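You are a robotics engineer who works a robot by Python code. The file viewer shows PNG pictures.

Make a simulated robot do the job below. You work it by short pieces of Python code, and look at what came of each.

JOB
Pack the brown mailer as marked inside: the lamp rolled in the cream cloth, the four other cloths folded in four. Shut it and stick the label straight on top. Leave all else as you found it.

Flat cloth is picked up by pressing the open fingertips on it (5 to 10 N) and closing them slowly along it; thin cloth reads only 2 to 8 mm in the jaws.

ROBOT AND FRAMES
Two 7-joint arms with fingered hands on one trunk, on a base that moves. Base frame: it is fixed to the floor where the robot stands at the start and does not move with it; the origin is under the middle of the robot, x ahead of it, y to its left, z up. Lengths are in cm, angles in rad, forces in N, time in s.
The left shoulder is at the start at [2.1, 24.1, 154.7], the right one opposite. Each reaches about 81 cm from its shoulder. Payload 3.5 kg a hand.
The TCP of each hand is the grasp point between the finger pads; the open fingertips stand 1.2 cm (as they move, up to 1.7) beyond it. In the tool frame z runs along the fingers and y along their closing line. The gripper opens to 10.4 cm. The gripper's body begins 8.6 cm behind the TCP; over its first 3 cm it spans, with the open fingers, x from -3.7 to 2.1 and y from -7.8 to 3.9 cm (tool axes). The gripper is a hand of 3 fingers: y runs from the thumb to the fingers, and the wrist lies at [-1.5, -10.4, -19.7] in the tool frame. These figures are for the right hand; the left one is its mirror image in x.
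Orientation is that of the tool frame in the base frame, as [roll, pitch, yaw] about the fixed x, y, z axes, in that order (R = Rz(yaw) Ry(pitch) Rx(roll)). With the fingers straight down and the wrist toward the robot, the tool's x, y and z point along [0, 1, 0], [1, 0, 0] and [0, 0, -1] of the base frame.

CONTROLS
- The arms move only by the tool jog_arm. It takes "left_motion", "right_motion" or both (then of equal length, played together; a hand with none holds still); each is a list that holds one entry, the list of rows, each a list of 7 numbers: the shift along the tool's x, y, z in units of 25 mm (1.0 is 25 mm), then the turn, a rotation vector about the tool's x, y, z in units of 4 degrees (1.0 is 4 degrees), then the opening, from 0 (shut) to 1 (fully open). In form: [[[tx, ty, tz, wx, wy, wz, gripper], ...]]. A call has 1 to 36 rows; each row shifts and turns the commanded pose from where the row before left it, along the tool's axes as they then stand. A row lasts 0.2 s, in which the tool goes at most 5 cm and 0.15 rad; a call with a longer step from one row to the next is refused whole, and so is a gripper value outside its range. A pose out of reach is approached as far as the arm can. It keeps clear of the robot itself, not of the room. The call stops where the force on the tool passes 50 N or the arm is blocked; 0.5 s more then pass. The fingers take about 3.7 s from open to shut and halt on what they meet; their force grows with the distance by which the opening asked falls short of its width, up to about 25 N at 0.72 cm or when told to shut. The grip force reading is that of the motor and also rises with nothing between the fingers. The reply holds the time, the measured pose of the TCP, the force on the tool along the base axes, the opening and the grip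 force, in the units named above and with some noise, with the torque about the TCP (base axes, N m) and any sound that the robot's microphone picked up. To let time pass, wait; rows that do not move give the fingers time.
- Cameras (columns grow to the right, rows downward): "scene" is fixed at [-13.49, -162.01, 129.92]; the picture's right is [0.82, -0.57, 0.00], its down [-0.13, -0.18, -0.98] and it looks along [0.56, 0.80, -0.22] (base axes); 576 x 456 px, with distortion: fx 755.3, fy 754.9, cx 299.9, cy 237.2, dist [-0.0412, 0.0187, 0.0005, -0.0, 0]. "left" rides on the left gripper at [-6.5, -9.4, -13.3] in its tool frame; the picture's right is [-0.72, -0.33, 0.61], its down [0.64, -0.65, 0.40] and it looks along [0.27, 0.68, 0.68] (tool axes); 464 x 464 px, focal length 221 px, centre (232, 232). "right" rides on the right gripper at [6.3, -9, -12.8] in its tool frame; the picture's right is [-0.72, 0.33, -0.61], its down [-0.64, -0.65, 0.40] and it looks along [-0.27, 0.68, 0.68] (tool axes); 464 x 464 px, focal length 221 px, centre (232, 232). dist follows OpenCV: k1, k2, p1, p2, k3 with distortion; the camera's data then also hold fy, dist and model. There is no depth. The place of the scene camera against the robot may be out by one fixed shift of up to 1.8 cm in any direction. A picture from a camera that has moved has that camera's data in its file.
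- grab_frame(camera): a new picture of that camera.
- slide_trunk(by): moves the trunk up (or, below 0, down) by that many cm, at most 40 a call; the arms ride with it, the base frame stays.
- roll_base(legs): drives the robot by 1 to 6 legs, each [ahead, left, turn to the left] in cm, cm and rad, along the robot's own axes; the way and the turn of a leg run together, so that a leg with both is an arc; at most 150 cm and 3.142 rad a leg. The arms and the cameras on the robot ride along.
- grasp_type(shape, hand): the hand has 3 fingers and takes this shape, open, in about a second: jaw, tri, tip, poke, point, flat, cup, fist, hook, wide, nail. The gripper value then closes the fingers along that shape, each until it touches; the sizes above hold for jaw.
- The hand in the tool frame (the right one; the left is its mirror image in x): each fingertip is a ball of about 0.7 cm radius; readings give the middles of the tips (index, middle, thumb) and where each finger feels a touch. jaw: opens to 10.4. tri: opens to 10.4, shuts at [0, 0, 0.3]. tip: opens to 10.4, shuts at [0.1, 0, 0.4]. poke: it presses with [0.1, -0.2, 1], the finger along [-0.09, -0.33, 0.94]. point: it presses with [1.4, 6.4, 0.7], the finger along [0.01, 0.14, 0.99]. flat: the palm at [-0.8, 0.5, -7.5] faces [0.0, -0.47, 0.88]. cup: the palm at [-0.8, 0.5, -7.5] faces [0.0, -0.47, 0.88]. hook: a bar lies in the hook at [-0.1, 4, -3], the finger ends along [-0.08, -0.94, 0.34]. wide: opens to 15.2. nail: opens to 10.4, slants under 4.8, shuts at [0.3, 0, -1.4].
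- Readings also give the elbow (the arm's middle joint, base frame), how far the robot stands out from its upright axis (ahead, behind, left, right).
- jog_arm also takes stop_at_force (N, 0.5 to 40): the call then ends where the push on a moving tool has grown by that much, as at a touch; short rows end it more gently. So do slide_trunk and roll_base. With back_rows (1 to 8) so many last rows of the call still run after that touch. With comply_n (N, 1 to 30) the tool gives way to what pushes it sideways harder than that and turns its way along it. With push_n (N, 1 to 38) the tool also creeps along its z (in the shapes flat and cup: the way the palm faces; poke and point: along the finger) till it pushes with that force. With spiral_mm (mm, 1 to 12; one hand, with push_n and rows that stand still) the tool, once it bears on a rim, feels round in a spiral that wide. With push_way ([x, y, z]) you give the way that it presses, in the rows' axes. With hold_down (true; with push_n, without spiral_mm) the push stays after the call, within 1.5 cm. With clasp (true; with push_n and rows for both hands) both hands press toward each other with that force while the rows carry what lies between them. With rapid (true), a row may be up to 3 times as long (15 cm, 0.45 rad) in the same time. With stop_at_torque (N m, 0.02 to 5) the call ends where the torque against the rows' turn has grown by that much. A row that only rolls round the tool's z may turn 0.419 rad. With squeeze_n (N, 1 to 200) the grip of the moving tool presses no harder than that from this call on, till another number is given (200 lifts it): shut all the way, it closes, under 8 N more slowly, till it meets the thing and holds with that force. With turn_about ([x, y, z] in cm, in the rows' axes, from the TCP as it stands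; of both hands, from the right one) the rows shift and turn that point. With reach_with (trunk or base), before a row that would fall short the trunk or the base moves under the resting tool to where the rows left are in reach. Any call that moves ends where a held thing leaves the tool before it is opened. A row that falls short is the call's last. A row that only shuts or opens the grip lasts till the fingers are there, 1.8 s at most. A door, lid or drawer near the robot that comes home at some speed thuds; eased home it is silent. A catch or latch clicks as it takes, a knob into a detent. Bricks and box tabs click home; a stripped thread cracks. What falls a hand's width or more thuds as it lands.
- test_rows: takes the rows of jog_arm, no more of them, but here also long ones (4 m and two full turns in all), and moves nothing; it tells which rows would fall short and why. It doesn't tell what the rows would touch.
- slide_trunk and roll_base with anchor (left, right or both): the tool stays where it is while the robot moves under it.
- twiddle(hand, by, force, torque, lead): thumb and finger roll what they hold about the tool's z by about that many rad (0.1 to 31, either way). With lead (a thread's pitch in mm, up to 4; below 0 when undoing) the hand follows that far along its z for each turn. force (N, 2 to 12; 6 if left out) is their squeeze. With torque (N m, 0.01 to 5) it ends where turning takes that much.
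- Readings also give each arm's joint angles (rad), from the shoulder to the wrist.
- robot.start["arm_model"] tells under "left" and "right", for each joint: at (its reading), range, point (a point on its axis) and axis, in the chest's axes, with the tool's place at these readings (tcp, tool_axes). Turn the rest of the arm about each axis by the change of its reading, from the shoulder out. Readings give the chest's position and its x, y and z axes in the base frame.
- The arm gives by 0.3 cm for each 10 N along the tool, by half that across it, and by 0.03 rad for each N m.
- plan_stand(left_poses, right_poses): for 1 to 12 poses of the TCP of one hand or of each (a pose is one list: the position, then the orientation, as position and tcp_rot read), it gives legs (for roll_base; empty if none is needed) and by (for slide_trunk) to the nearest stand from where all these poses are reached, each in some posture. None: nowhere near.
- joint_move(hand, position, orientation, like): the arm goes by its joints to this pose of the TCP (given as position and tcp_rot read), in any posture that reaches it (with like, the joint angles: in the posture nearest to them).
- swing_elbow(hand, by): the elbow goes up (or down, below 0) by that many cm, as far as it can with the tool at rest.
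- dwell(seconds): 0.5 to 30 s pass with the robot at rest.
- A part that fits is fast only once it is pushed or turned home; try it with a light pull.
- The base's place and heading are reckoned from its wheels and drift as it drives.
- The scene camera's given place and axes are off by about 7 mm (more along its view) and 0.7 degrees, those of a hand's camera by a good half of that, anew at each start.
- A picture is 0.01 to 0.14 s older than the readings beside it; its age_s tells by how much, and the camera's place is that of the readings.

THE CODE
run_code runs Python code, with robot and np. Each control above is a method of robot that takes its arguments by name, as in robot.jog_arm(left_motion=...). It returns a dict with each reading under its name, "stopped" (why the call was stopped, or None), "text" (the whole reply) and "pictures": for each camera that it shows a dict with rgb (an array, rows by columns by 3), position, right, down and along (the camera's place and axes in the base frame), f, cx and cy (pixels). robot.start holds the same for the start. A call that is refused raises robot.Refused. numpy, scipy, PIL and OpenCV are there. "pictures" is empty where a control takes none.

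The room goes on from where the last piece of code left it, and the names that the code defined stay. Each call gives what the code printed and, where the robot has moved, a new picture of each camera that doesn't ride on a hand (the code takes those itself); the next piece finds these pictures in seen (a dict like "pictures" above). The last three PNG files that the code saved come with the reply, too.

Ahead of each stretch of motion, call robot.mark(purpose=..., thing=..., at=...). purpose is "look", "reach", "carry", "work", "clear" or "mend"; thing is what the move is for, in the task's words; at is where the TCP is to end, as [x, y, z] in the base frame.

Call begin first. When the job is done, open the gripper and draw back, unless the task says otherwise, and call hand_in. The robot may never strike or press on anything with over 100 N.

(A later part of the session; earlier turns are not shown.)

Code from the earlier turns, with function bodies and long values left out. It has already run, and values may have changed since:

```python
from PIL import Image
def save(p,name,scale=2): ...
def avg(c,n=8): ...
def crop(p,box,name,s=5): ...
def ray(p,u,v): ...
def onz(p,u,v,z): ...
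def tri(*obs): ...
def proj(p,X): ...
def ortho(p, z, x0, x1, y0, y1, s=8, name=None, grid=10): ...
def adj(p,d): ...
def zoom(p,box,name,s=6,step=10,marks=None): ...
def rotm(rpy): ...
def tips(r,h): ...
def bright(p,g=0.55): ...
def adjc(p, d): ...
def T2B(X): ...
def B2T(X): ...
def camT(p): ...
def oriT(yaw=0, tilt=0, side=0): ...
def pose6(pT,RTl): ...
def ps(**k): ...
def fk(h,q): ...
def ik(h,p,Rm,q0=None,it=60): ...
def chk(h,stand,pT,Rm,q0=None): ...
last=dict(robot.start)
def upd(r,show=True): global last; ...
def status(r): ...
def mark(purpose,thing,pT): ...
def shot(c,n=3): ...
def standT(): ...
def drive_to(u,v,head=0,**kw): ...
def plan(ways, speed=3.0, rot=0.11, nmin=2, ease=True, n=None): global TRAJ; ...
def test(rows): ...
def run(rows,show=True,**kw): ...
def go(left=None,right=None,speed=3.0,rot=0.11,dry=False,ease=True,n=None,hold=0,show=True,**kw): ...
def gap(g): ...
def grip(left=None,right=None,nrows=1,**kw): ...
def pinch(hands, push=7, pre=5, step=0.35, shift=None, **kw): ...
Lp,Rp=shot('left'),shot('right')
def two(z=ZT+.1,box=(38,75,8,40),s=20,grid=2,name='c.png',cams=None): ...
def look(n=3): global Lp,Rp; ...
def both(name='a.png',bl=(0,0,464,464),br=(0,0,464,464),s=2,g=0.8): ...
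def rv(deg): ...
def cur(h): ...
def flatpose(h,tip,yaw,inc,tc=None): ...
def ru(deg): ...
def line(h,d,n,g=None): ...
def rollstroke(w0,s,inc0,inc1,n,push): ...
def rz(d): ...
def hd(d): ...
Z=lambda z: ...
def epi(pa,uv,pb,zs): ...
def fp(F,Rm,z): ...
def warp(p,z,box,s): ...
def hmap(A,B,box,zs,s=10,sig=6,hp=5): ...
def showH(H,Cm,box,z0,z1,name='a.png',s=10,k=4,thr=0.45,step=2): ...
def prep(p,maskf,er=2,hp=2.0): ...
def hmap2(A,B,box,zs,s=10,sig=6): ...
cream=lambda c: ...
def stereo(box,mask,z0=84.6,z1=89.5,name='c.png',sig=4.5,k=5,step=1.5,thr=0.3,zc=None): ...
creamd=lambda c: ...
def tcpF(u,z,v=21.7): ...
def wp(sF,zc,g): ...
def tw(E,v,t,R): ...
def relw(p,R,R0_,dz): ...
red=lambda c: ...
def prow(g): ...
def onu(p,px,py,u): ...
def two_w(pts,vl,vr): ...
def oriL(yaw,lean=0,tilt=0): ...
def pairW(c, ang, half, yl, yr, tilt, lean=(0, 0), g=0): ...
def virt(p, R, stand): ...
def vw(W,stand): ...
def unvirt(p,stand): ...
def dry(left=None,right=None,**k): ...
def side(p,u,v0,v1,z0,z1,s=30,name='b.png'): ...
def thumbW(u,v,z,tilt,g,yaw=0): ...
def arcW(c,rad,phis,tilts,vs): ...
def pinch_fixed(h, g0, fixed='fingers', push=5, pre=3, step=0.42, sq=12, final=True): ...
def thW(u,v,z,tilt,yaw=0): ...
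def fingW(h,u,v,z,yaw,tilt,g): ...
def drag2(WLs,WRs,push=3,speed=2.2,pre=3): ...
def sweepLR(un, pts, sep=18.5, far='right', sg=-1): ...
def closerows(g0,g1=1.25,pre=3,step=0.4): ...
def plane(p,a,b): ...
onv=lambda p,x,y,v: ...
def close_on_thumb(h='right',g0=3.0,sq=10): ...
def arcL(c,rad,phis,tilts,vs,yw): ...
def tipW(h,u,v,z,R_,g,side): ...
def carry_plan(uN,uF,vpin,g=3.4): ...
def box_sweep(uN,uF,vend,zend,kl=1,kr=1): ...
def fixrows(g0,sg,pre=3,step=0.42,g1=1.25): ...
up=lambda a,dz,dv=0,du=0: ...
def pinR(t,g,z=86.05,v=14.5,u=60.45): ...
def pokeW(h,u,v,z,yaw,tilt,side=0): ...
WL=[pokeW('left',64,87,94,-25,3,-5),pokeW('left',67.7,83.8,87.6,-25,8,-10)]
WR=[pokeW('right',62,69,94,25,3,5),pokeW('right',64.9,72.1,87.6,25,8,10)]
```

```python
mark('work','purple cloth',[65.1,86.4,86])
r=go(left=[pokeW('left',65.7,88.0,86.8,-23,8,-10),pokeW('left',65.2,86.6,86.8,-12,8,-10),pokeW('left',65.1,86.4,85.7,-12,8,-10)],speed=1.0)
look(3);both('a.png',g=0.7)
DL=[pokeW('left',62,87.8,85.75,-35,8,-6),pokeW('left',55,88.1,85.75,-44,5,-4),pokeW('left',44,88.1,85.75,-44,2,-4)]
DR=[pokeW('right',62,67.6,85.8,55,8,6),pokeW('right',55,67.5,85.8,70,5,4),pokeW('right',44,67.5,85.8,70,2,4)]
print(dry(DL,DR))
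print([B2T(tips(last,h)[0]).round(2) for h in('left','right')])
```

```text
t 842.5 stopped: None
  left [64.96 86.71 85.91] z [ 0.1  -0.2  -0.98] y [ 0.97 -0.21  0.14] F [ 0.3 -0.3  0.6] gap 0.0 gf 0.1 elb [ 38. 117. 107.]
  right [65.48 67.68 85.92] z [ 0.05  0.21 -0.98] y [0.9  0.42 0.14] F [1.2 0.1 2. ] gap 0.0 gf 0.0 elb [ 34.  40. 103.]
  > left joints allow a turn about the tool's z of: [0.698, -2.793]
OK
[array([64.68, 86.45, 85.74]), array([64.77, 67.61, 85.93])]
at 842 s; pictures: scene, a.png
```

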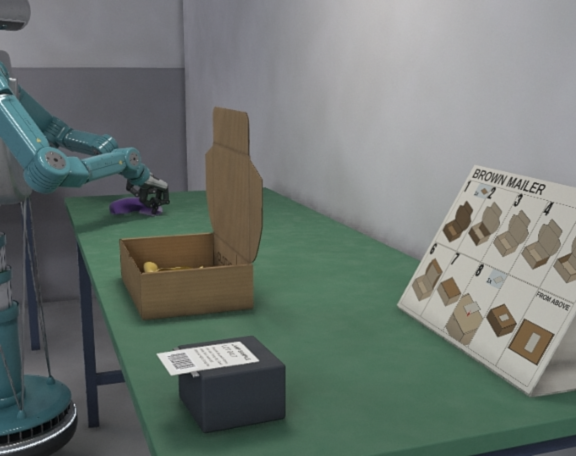

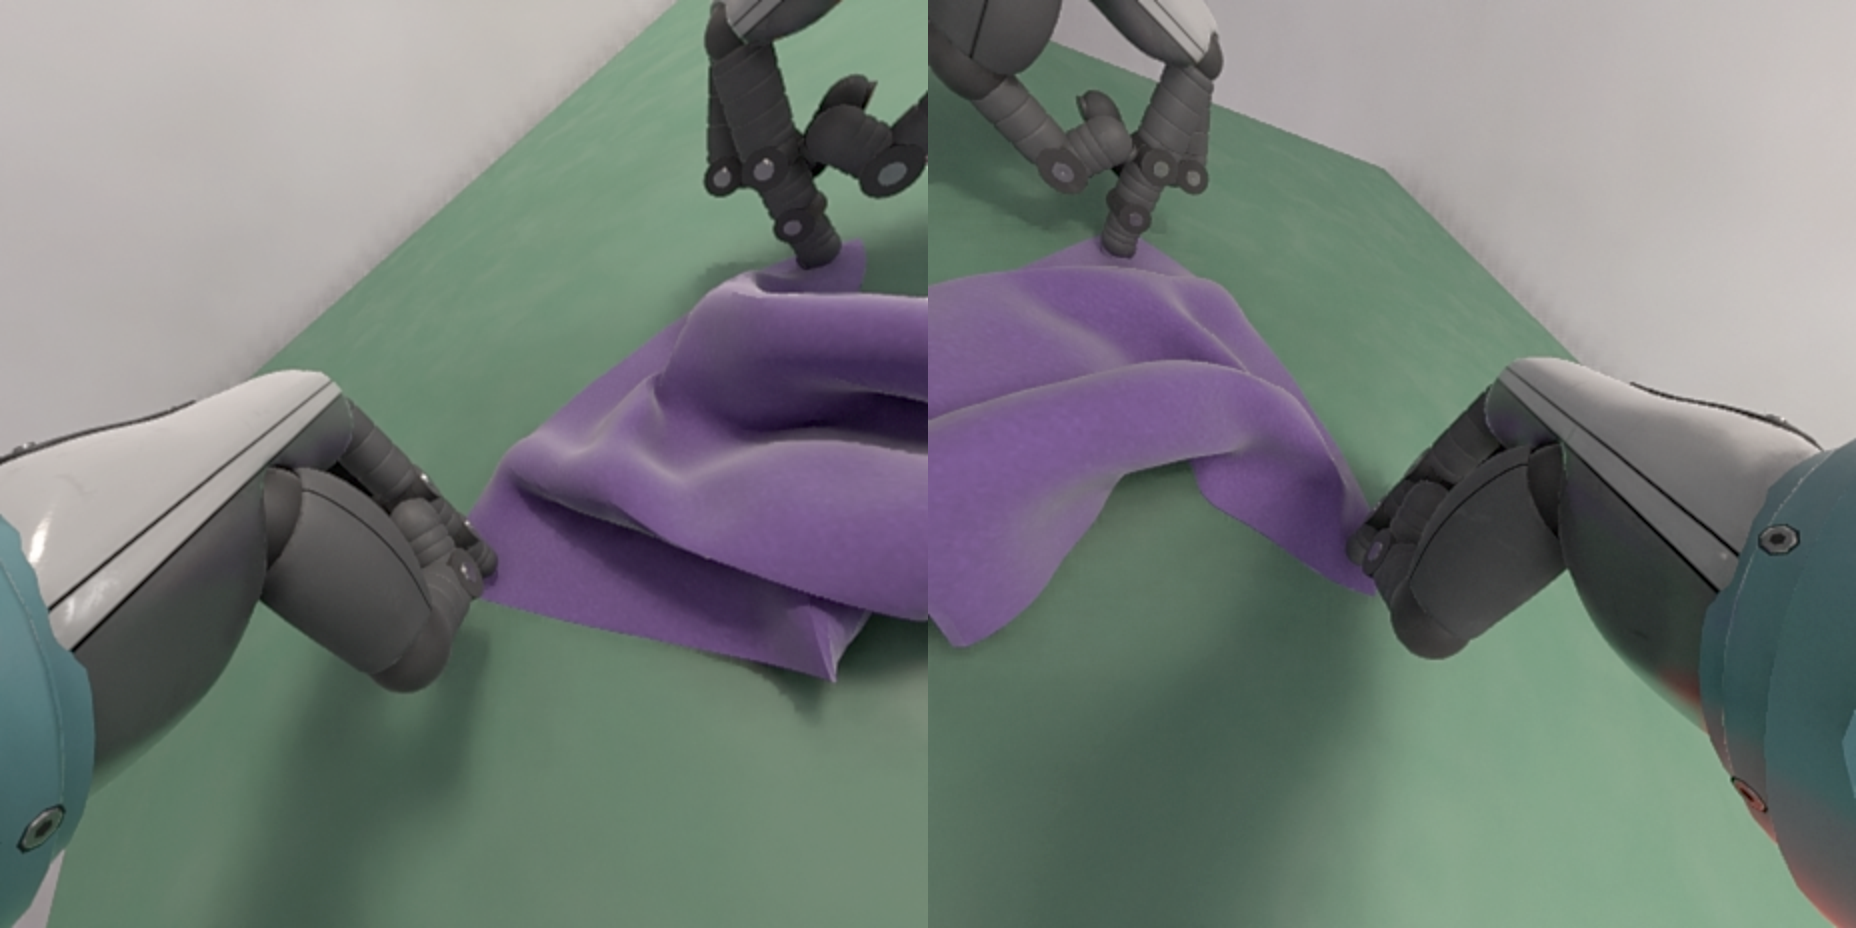

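```python
DL=[pokeW('left',62.5,87.8,85.72,-32,12,-6),pokeW('left',54,88.1,85.72,-44,13,-4)]
DR=[pokeW('right',62.5,67.5,85.78,52,12,6),pokeW('right',54,67.4,85.78,68,13,4)]
print(dry(DL,DR))
mark('work','purple cloth',[44,67.4,86])
r=drag2(DL,DR,push=3.2,speed=1.3,pre=3)
look(3);both('a.png',g=0.7)
two(85.3,(36,62,62,94),24,2,'c.png',cams=(bright(Lp,0.55),bright(Rp,0.55)))
print([B2T(tips(last,h)[0]).round(2) for h in('left','right')])
```

```text
OK
t 846.2 stopped: None
  left [53.98 88.38 85.96] z [ 0.11 -0.21 -0.97] y [ 0.7  -0.67  0.23] F [0.5 1.1 2.2] gap 0.0 gf 0.0 elb [ 33. 124. 111.]
  right [53.98 66.92 85.86] z [ 0.02  0.24 -0.97] y [0.36 0.9  0.23] F [ 2.1 -0.1  3.4] gap 0.0 gf 0.0 elb [ 32.  33. 108.]
  > left joints allow a turn about the tool's z of: [0.524, -1.92]
  > right joints allow a turn about the tool's z of: [2.443, -3.142]
[array([53.73, 88.17, 85.7 ]), array([53.8 , 67.18, 85.68])]
at 846 s; pictures: scene, a.png, c.png
```

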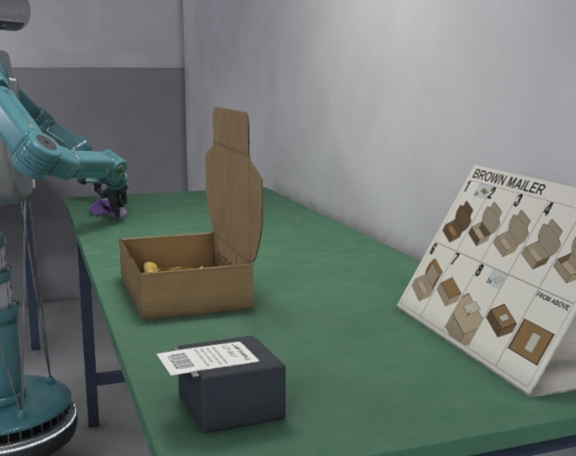

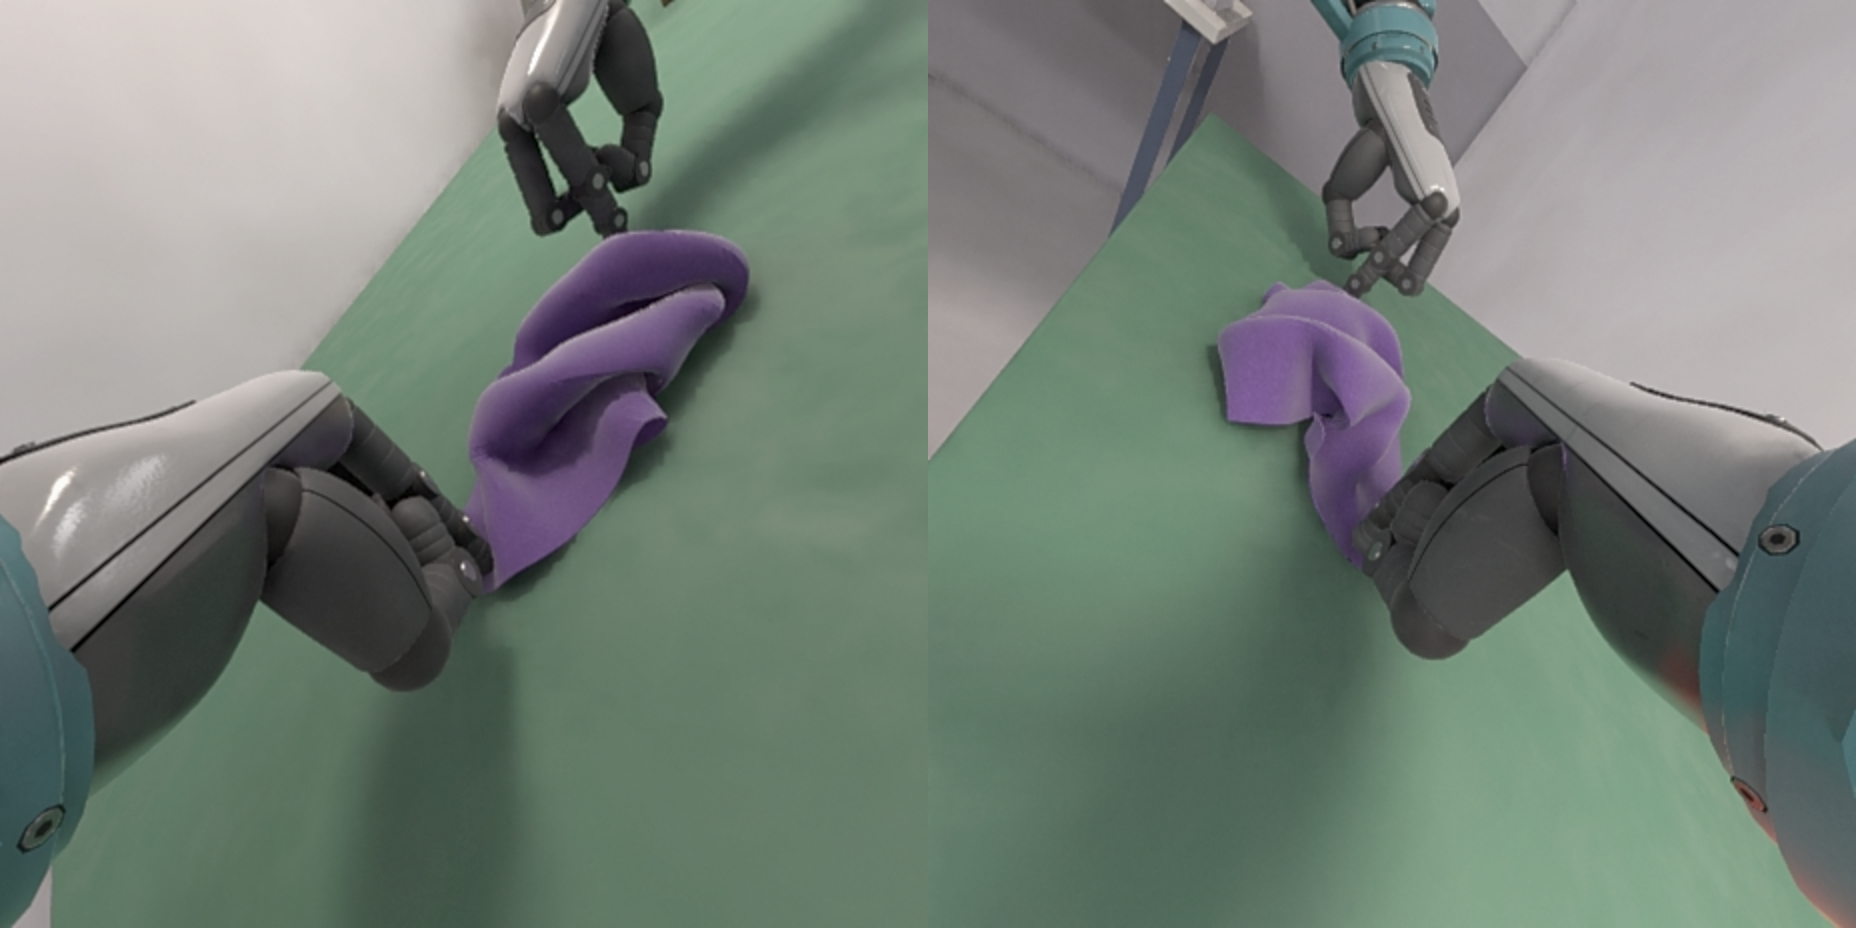

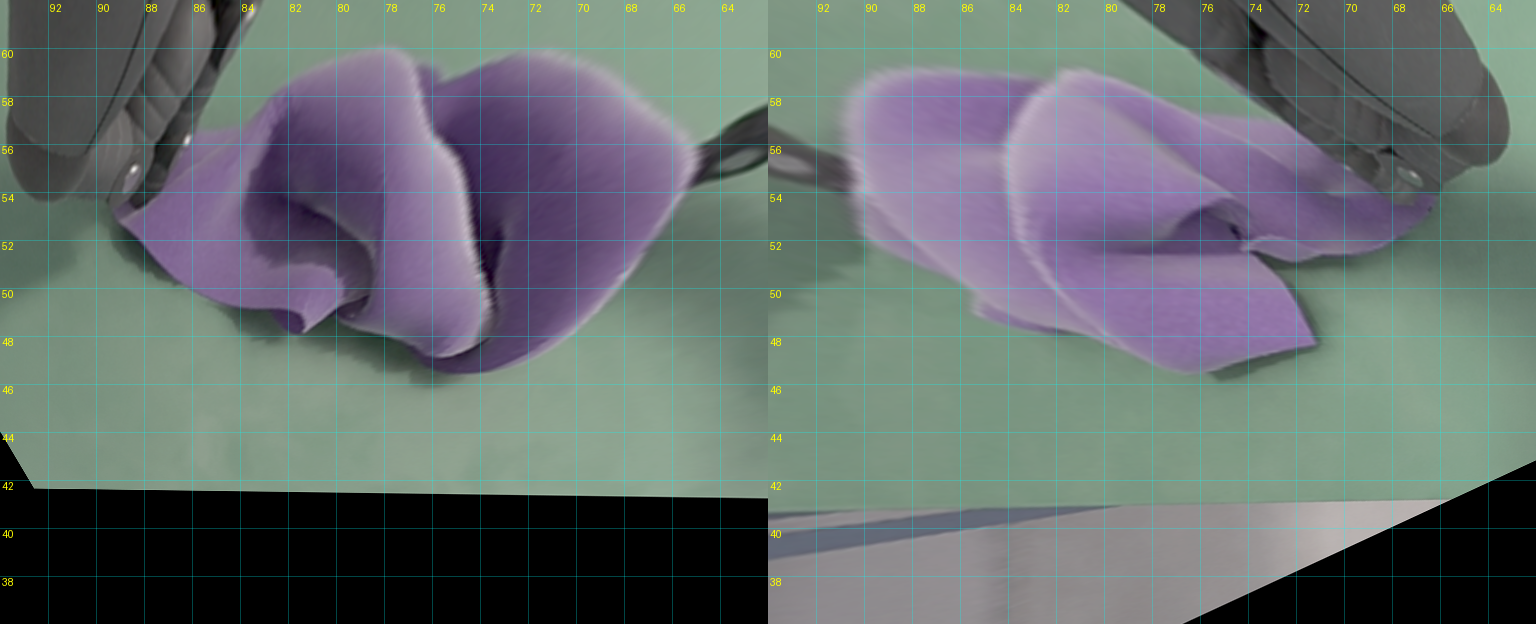

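```python
look(8);both('a.png',(200,180,350,330),(130,170,280,320),6,0.5)
two(85.1,(48,60,84,94),70,1,'c.png',cams=(bright(Lp,0.5),))
two(85.1,(48,60,62,72),70,1,'d.png',cams=(bright(Rp,0.5),))
print(last['text'][:900])
```

```text
t: 846.2
left_position: [75.5, 70.89, 85.96]
left_tcp_rot: [2.909, 0.073, 0.52]
left_force: [0.8, 0.9, 2.2]
left_moment: [-0.09, 0.07, -0.07]
left_finger_gap: 0.0
left_grasp_force: 0.0
left_shape: poke
left_fingertips: [[-0.31, -0.09, 0.27], [0.92, -0.34, -4.72], [-0.66, -0.27, -4.08]]
left_joint angles: [0.754, 0.929, -1.388, 2.061, 0.34, -0.548, 0.74]
left_elbow: [64.9, 111.2, 110.7]
right_position: [69.8, 50.2, 86.03]
right_tcp_rot: [2.911, -0.066, 2.506]
right_force: [2.0, -0.7, 3.4]
right_moment: [0.19, 0.06, 0.15]
right_finger_gap: 0.0
right_grasp_force: 0.0
right_shape: poke
right_fingertips: [[0.24, 0.09, 0.4], [-0.93, -0.4, -4.68], [0.64, -0.33, -4.19]]
right_joint angles: [0.59, 0.85, -1.019, 1.866, 1.365, -0.668, -0.574]
right_elbow: [39.4, 23.2, 108.0]
left joints allow a turn about the tool's z of: [0.524, -1.92]
right joints allow a turn about the tool's z of: [2.443, -3.14
at 846 s; pictures: a.png, c.png, d.png
```

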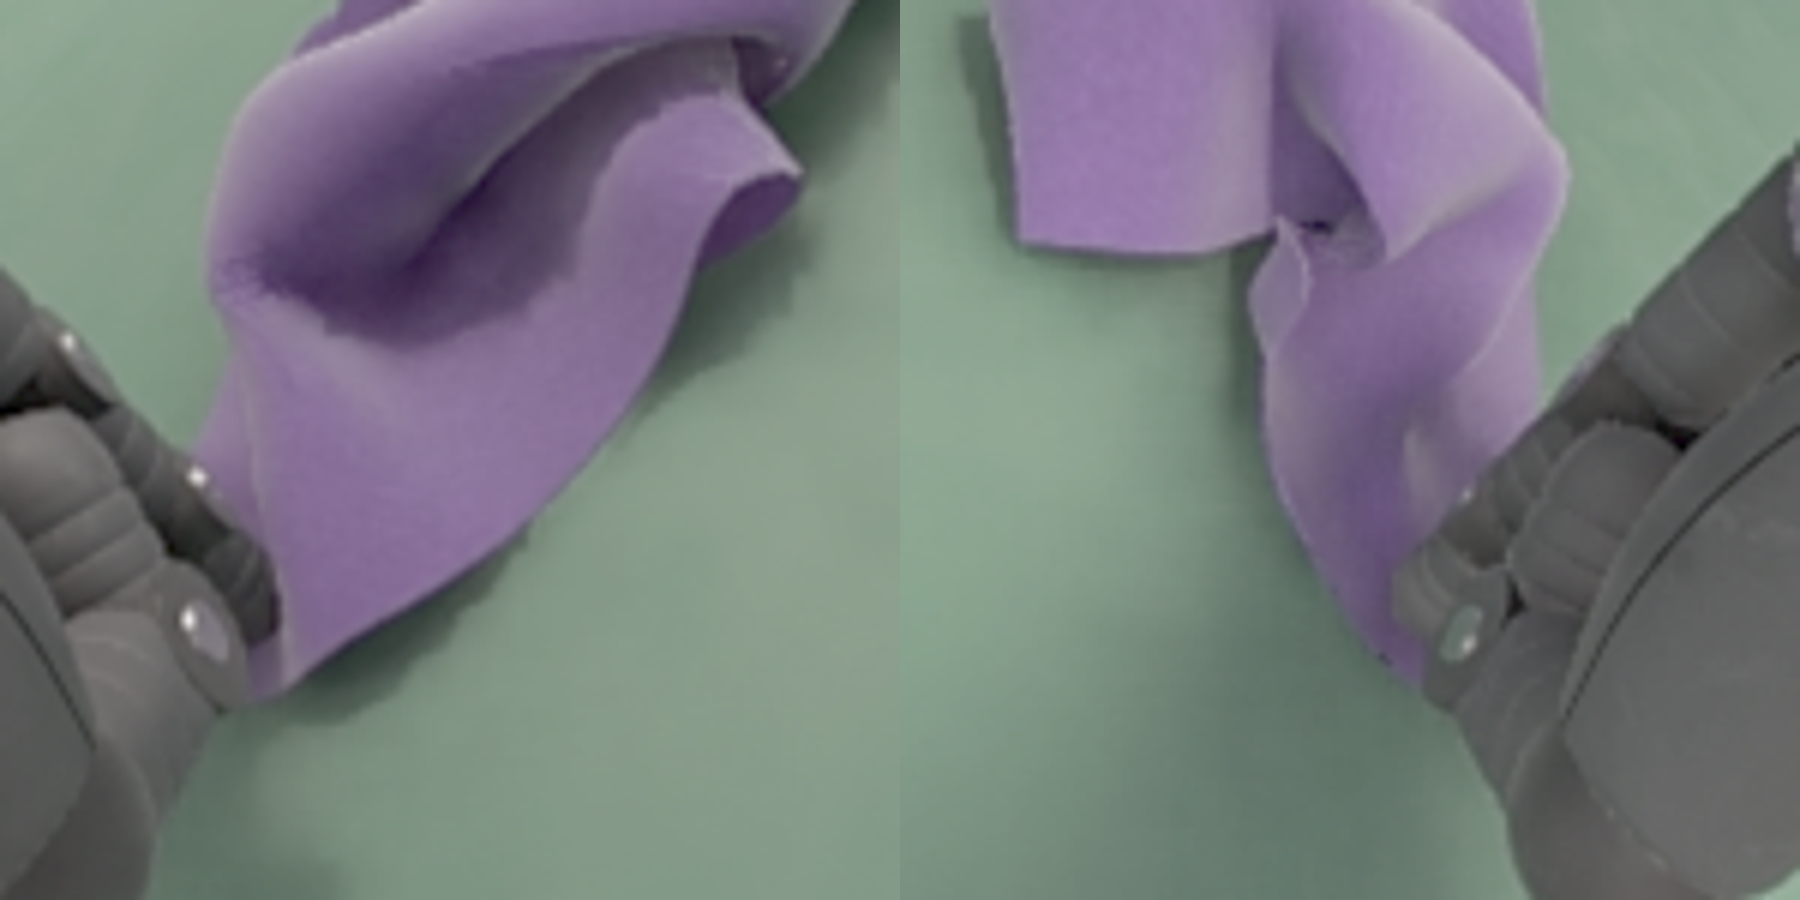

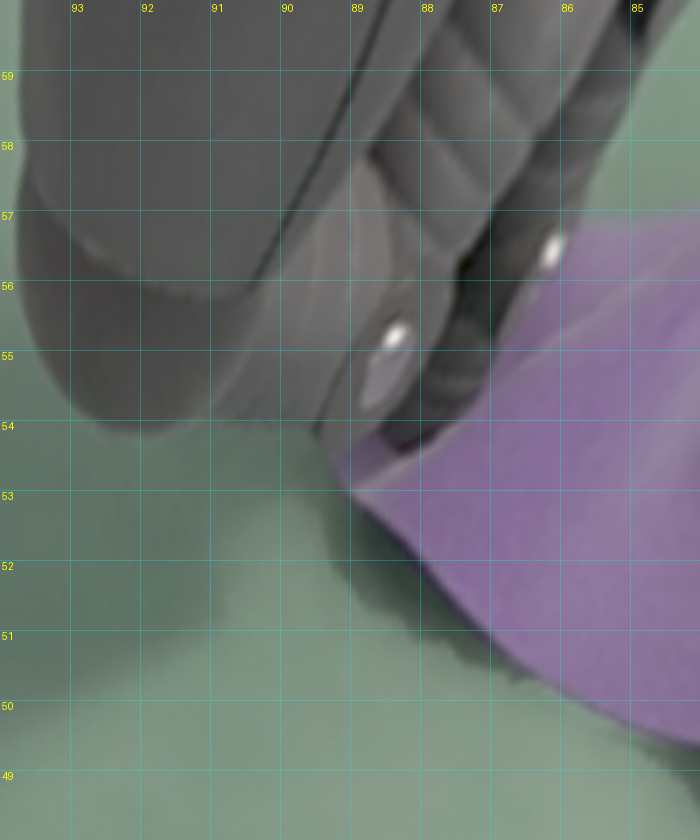

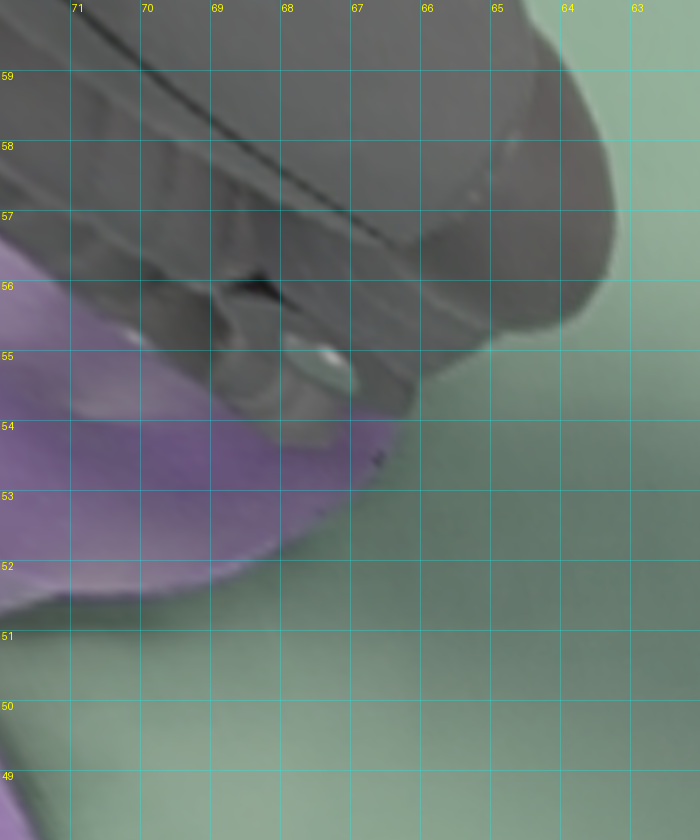

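```python
DL=[pokeW('left',50,87.9,85.7,-44,13,-4),pokeW('left',44.5,87.9,85.7,-44,10,-4)]
DR=[pokeW('right',50,67.7,85.68,68,13,4),pokeW('right',44.5,67.7,85.68,68,10,4)]
print(dry(DL,DR))
r=drag2(DL,DR,push=3.8,speed=1.1,pre=2)
look(4);both('a.png',g=0.7)
S=shot('scene',4);Image.fromarray(bright(S,0.6)['rgb']).crop((30,160,170,290)).resize((980,910),Image.BICUBIC).save('s.png')
print([B2T(tips(last,h)[0]).round(2) for h in('left','right')])
```

```text
OK
t 849.2 stopped: None
  left [44.45 88.19 85.8 ] z [ 0.08 -0.17 -0.98] y [ 0.71 -0.68  0.17] F [ 1.2 -0.9  3.8] gap 0.0 gf 0.0 elb [ 28. 126. 109.]
  right [44.52 67.3  86.  ] z [ 0.    0.18 -0.98] y [0.37 0.91 0.17] F [ 1.5 -0.5  2.4] gap 0.0 gf 0.0 elb [ 27.  30. 108.]
  > left joints allow a turn about the tool's z of: [0.873, -1.047]
  > right joints allow a turn about the tool's z of: [1.745, -4.363]
[array([44.4 , 88.  , 85.72]), array([44.19, 67.26, 85.8 ])]
at 849 s; pictures: scene, a.png, s.png
```

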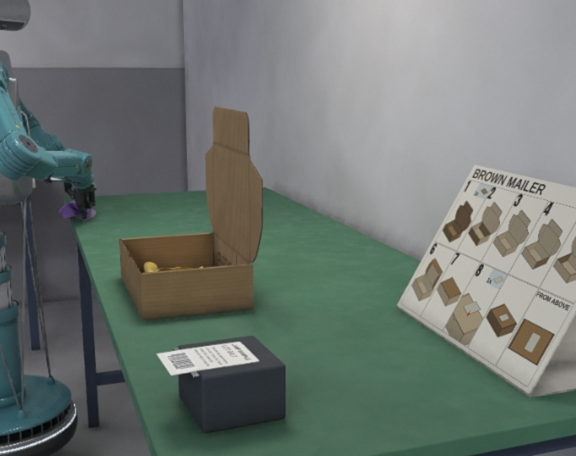

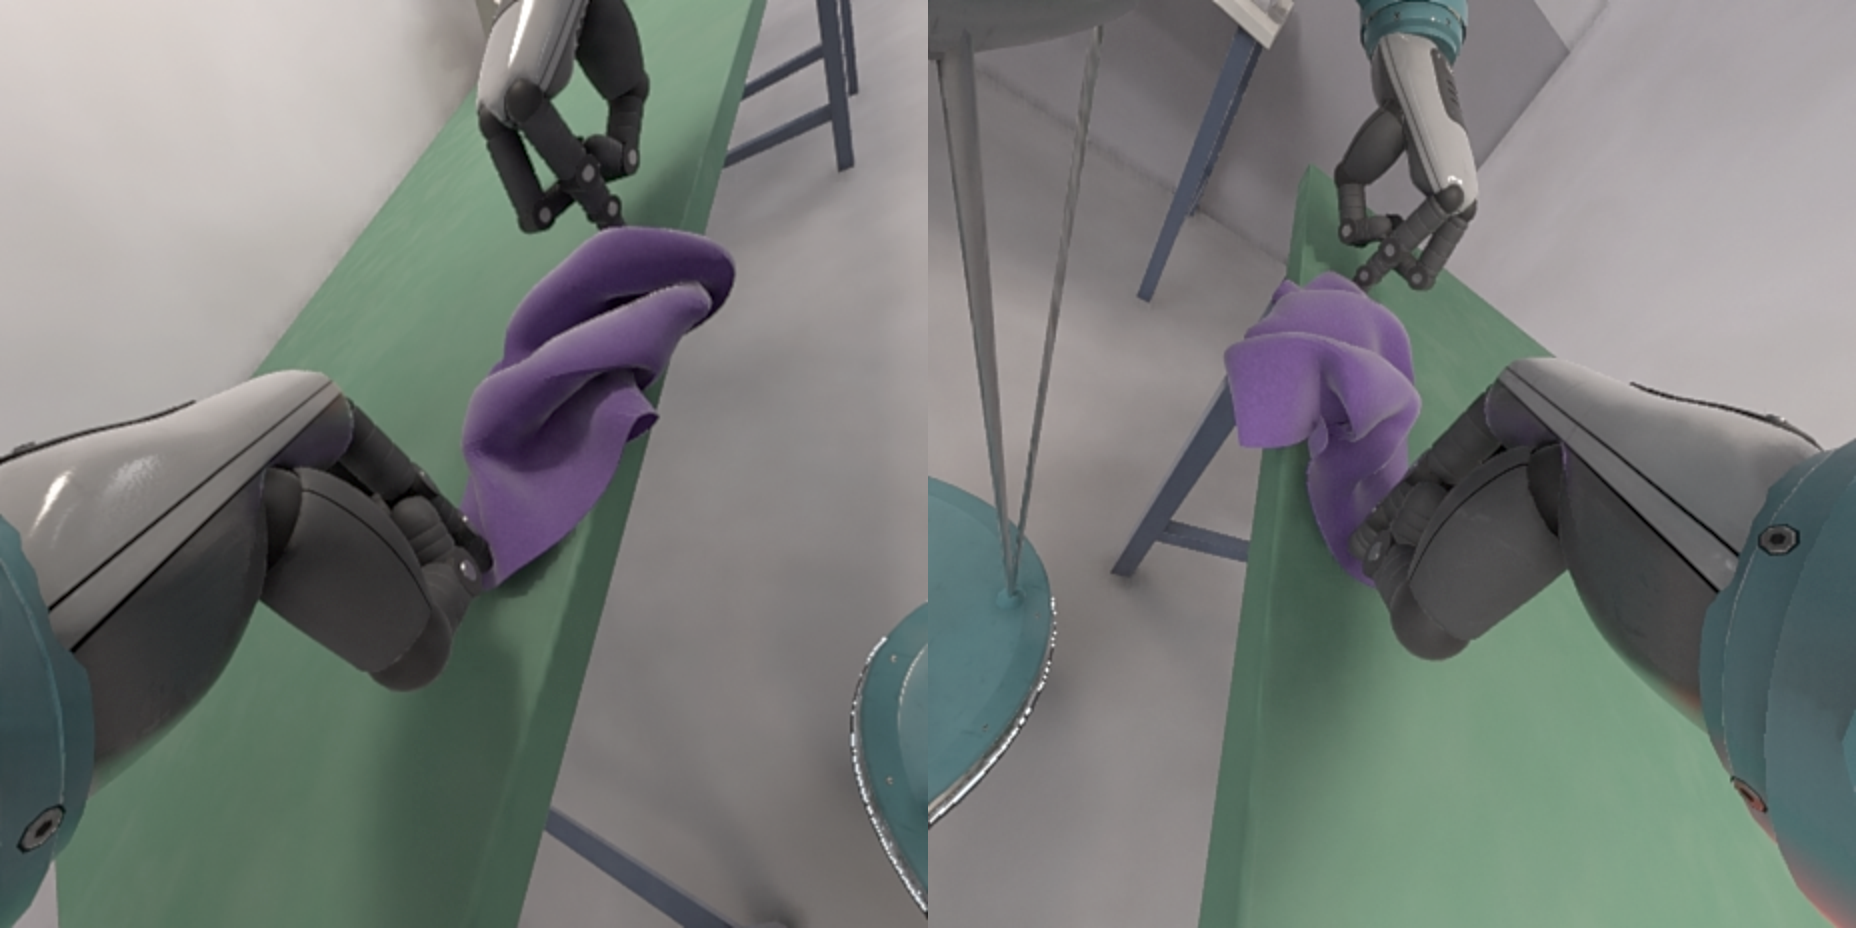

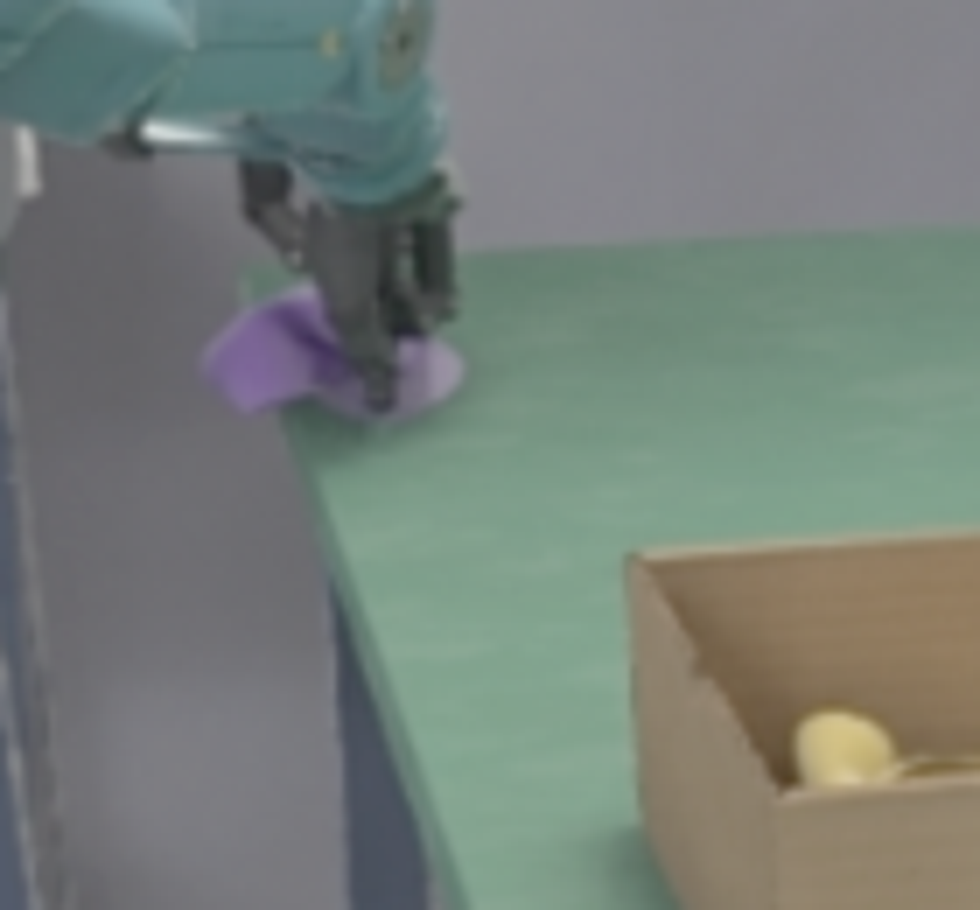

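```python
DL=[pokeW('left',42.3,88.0,85.7,-44,10,-4)]
DR=[pokeW('right',42.55,67.6,85.68,68,10,4)]
print(dry(DL,DR))
r=drag2(DL,DR,push=3.8,speed=0.8,pre=2)
look(4);both('a.png',g=0.7)
S=shot('scene',4);Image.fromarray(bright(S,0.6)['rgb']).crop((30,160,170,290)).resize((980,910),Image.BICUBIC).save('s.png')
print([B2T(tips(last,h)[0]).round(2) for h in('left','right')])
```

```text
OK
t 851.3 stopped: None
  left [42.27 88.31 86.04] z [ 0.07 -0.17 -0.98] y [ 0.71 -0.68  0.17] F [ 0.9 -0.1  0.3] gap 0.0 gf 0.0 elb [ 27. 126. 109.]
  right [42.55 67.16 85.9 ] z [-0.    0.19 -0.98] y [0.37 0.91 0.18] F [ 1.5 -0.3  3.7] gap 0.0 gf 0.1 elb [ 26.  30. 109.]
  > left joints allow a turn about the tool's z of: [0.873, -0.698]
  > right joints allow a turn about the tool's z of: [1.396, -4.014]
[array([42.11, 88.16, 85.81]), array([42.51, 67.51, 85.83])]
at 855 s; pictures: scene, a.png, s.png
```

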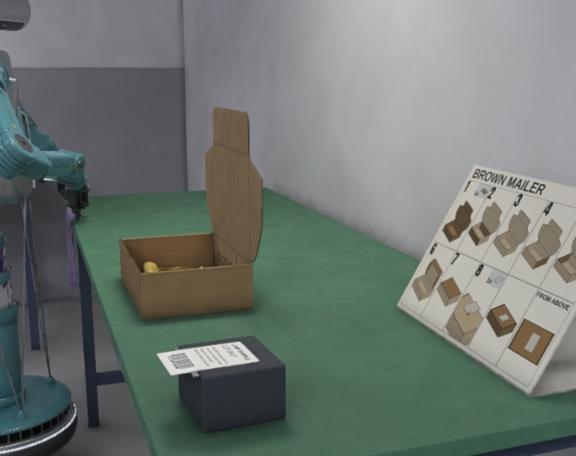

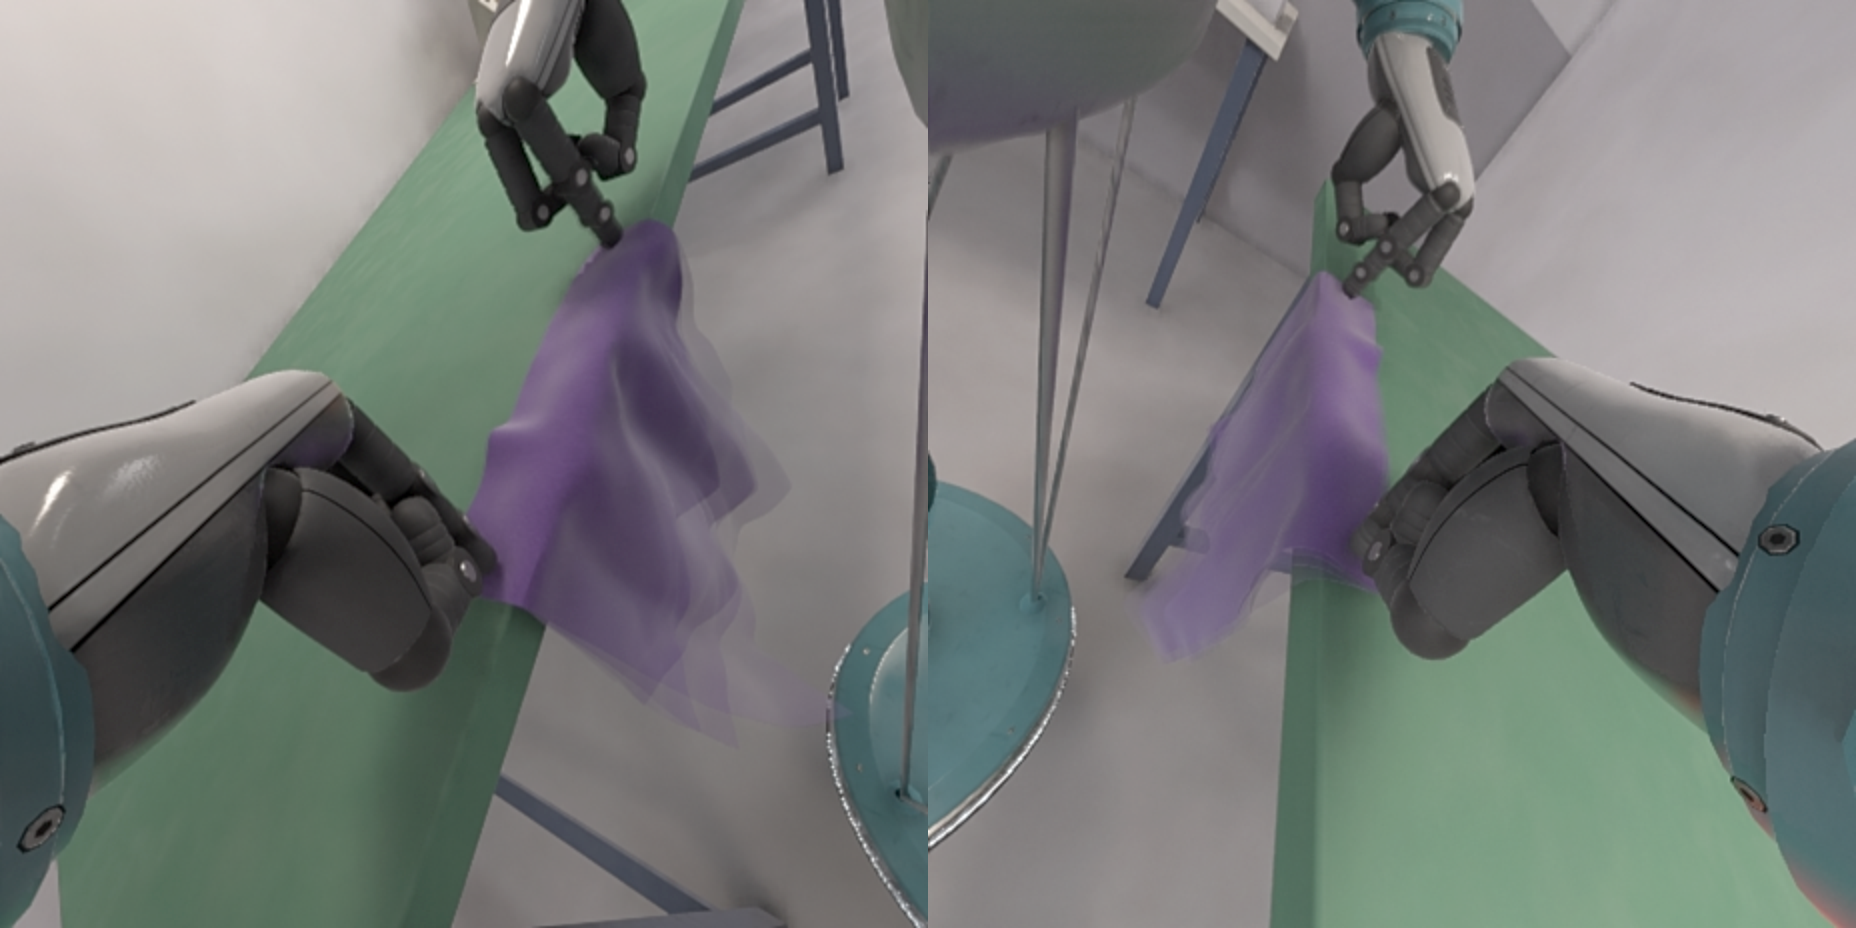

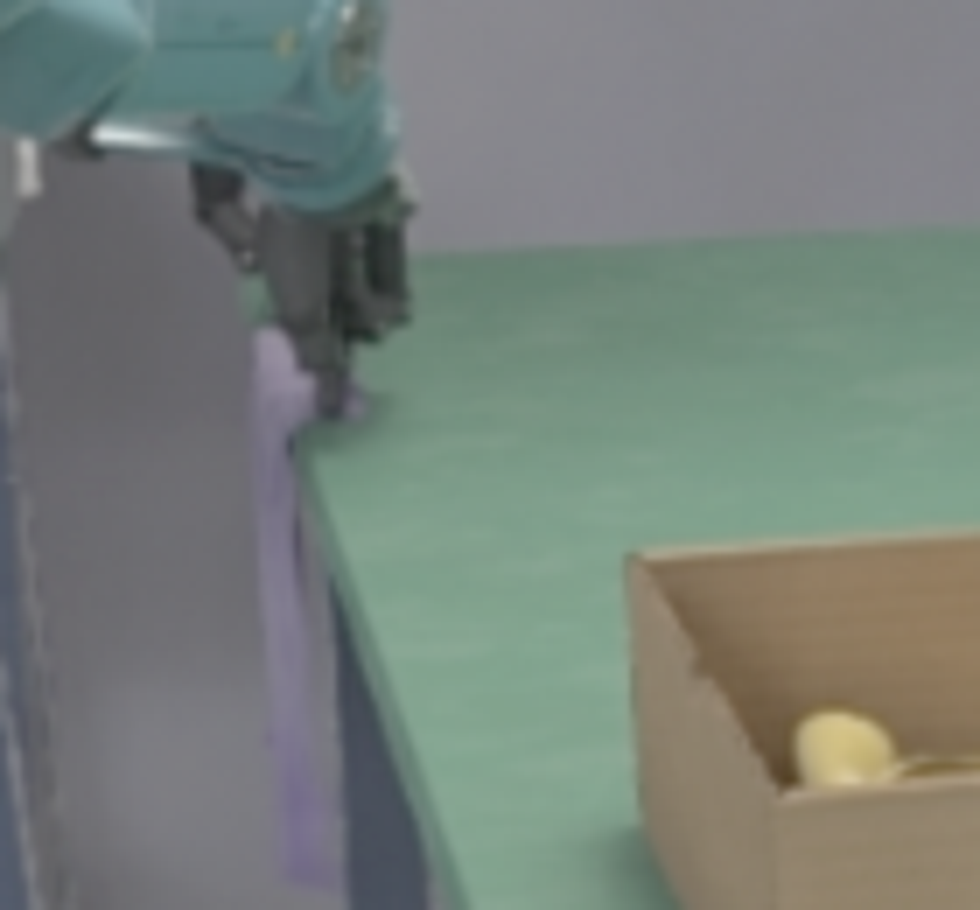

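```python
DL=[pokeW('left',46,88.0,85.65,-44,13,-4),pokeW('left',54,88.0,85.65,-42,16,-4)]
DR=[pokeW('right',46,67.6,85.65,68,13,4),pokeW('right',54,67.6,85.65,66,16,4)]
mark('work','purple cloth',[67,67.5,86])
r=drag2(DL,DR,push=3.8,speed=1.2,pre=3)
look(3);both('a.png',g=0.7)
two(85.1,(36,62,62,94),24,2,'c.png',cams=(bright(Lp,0.55),bright(Rp,0.55)))
print([B2T(tips(last,h)[0]).round(2) for h in('left','right')])
```

```text
t 858.9 stopped: None
  left [53.85 88.2  85.75] z [ 0.16 -0.24 -0.96] y [ 0.71 -0.65  0.28] F [-0.9 -0.   3.7] gap 0.0 gf 0.0 elb [ 32. 124. 109.]
  right [53.93 67.09 85.82] z [ 0.05  0.27 -0.96] y [0.39 0.88 0.27] F [ 0.1 -0.4  2.9] gap 0.0 gf 0.0 elb [ 31.  32. 108.]
  > left joints allow a turn about the tool's z of: [5.236, -2.094]
  > right joints allow a turn about the tool's z of: [2.094, -3.142]
[array([53.7 , 87.99, 85.63]), array([53.34, 66.56, 85.74])]
at 861 s; pictures: scene, a.png, c.png
```

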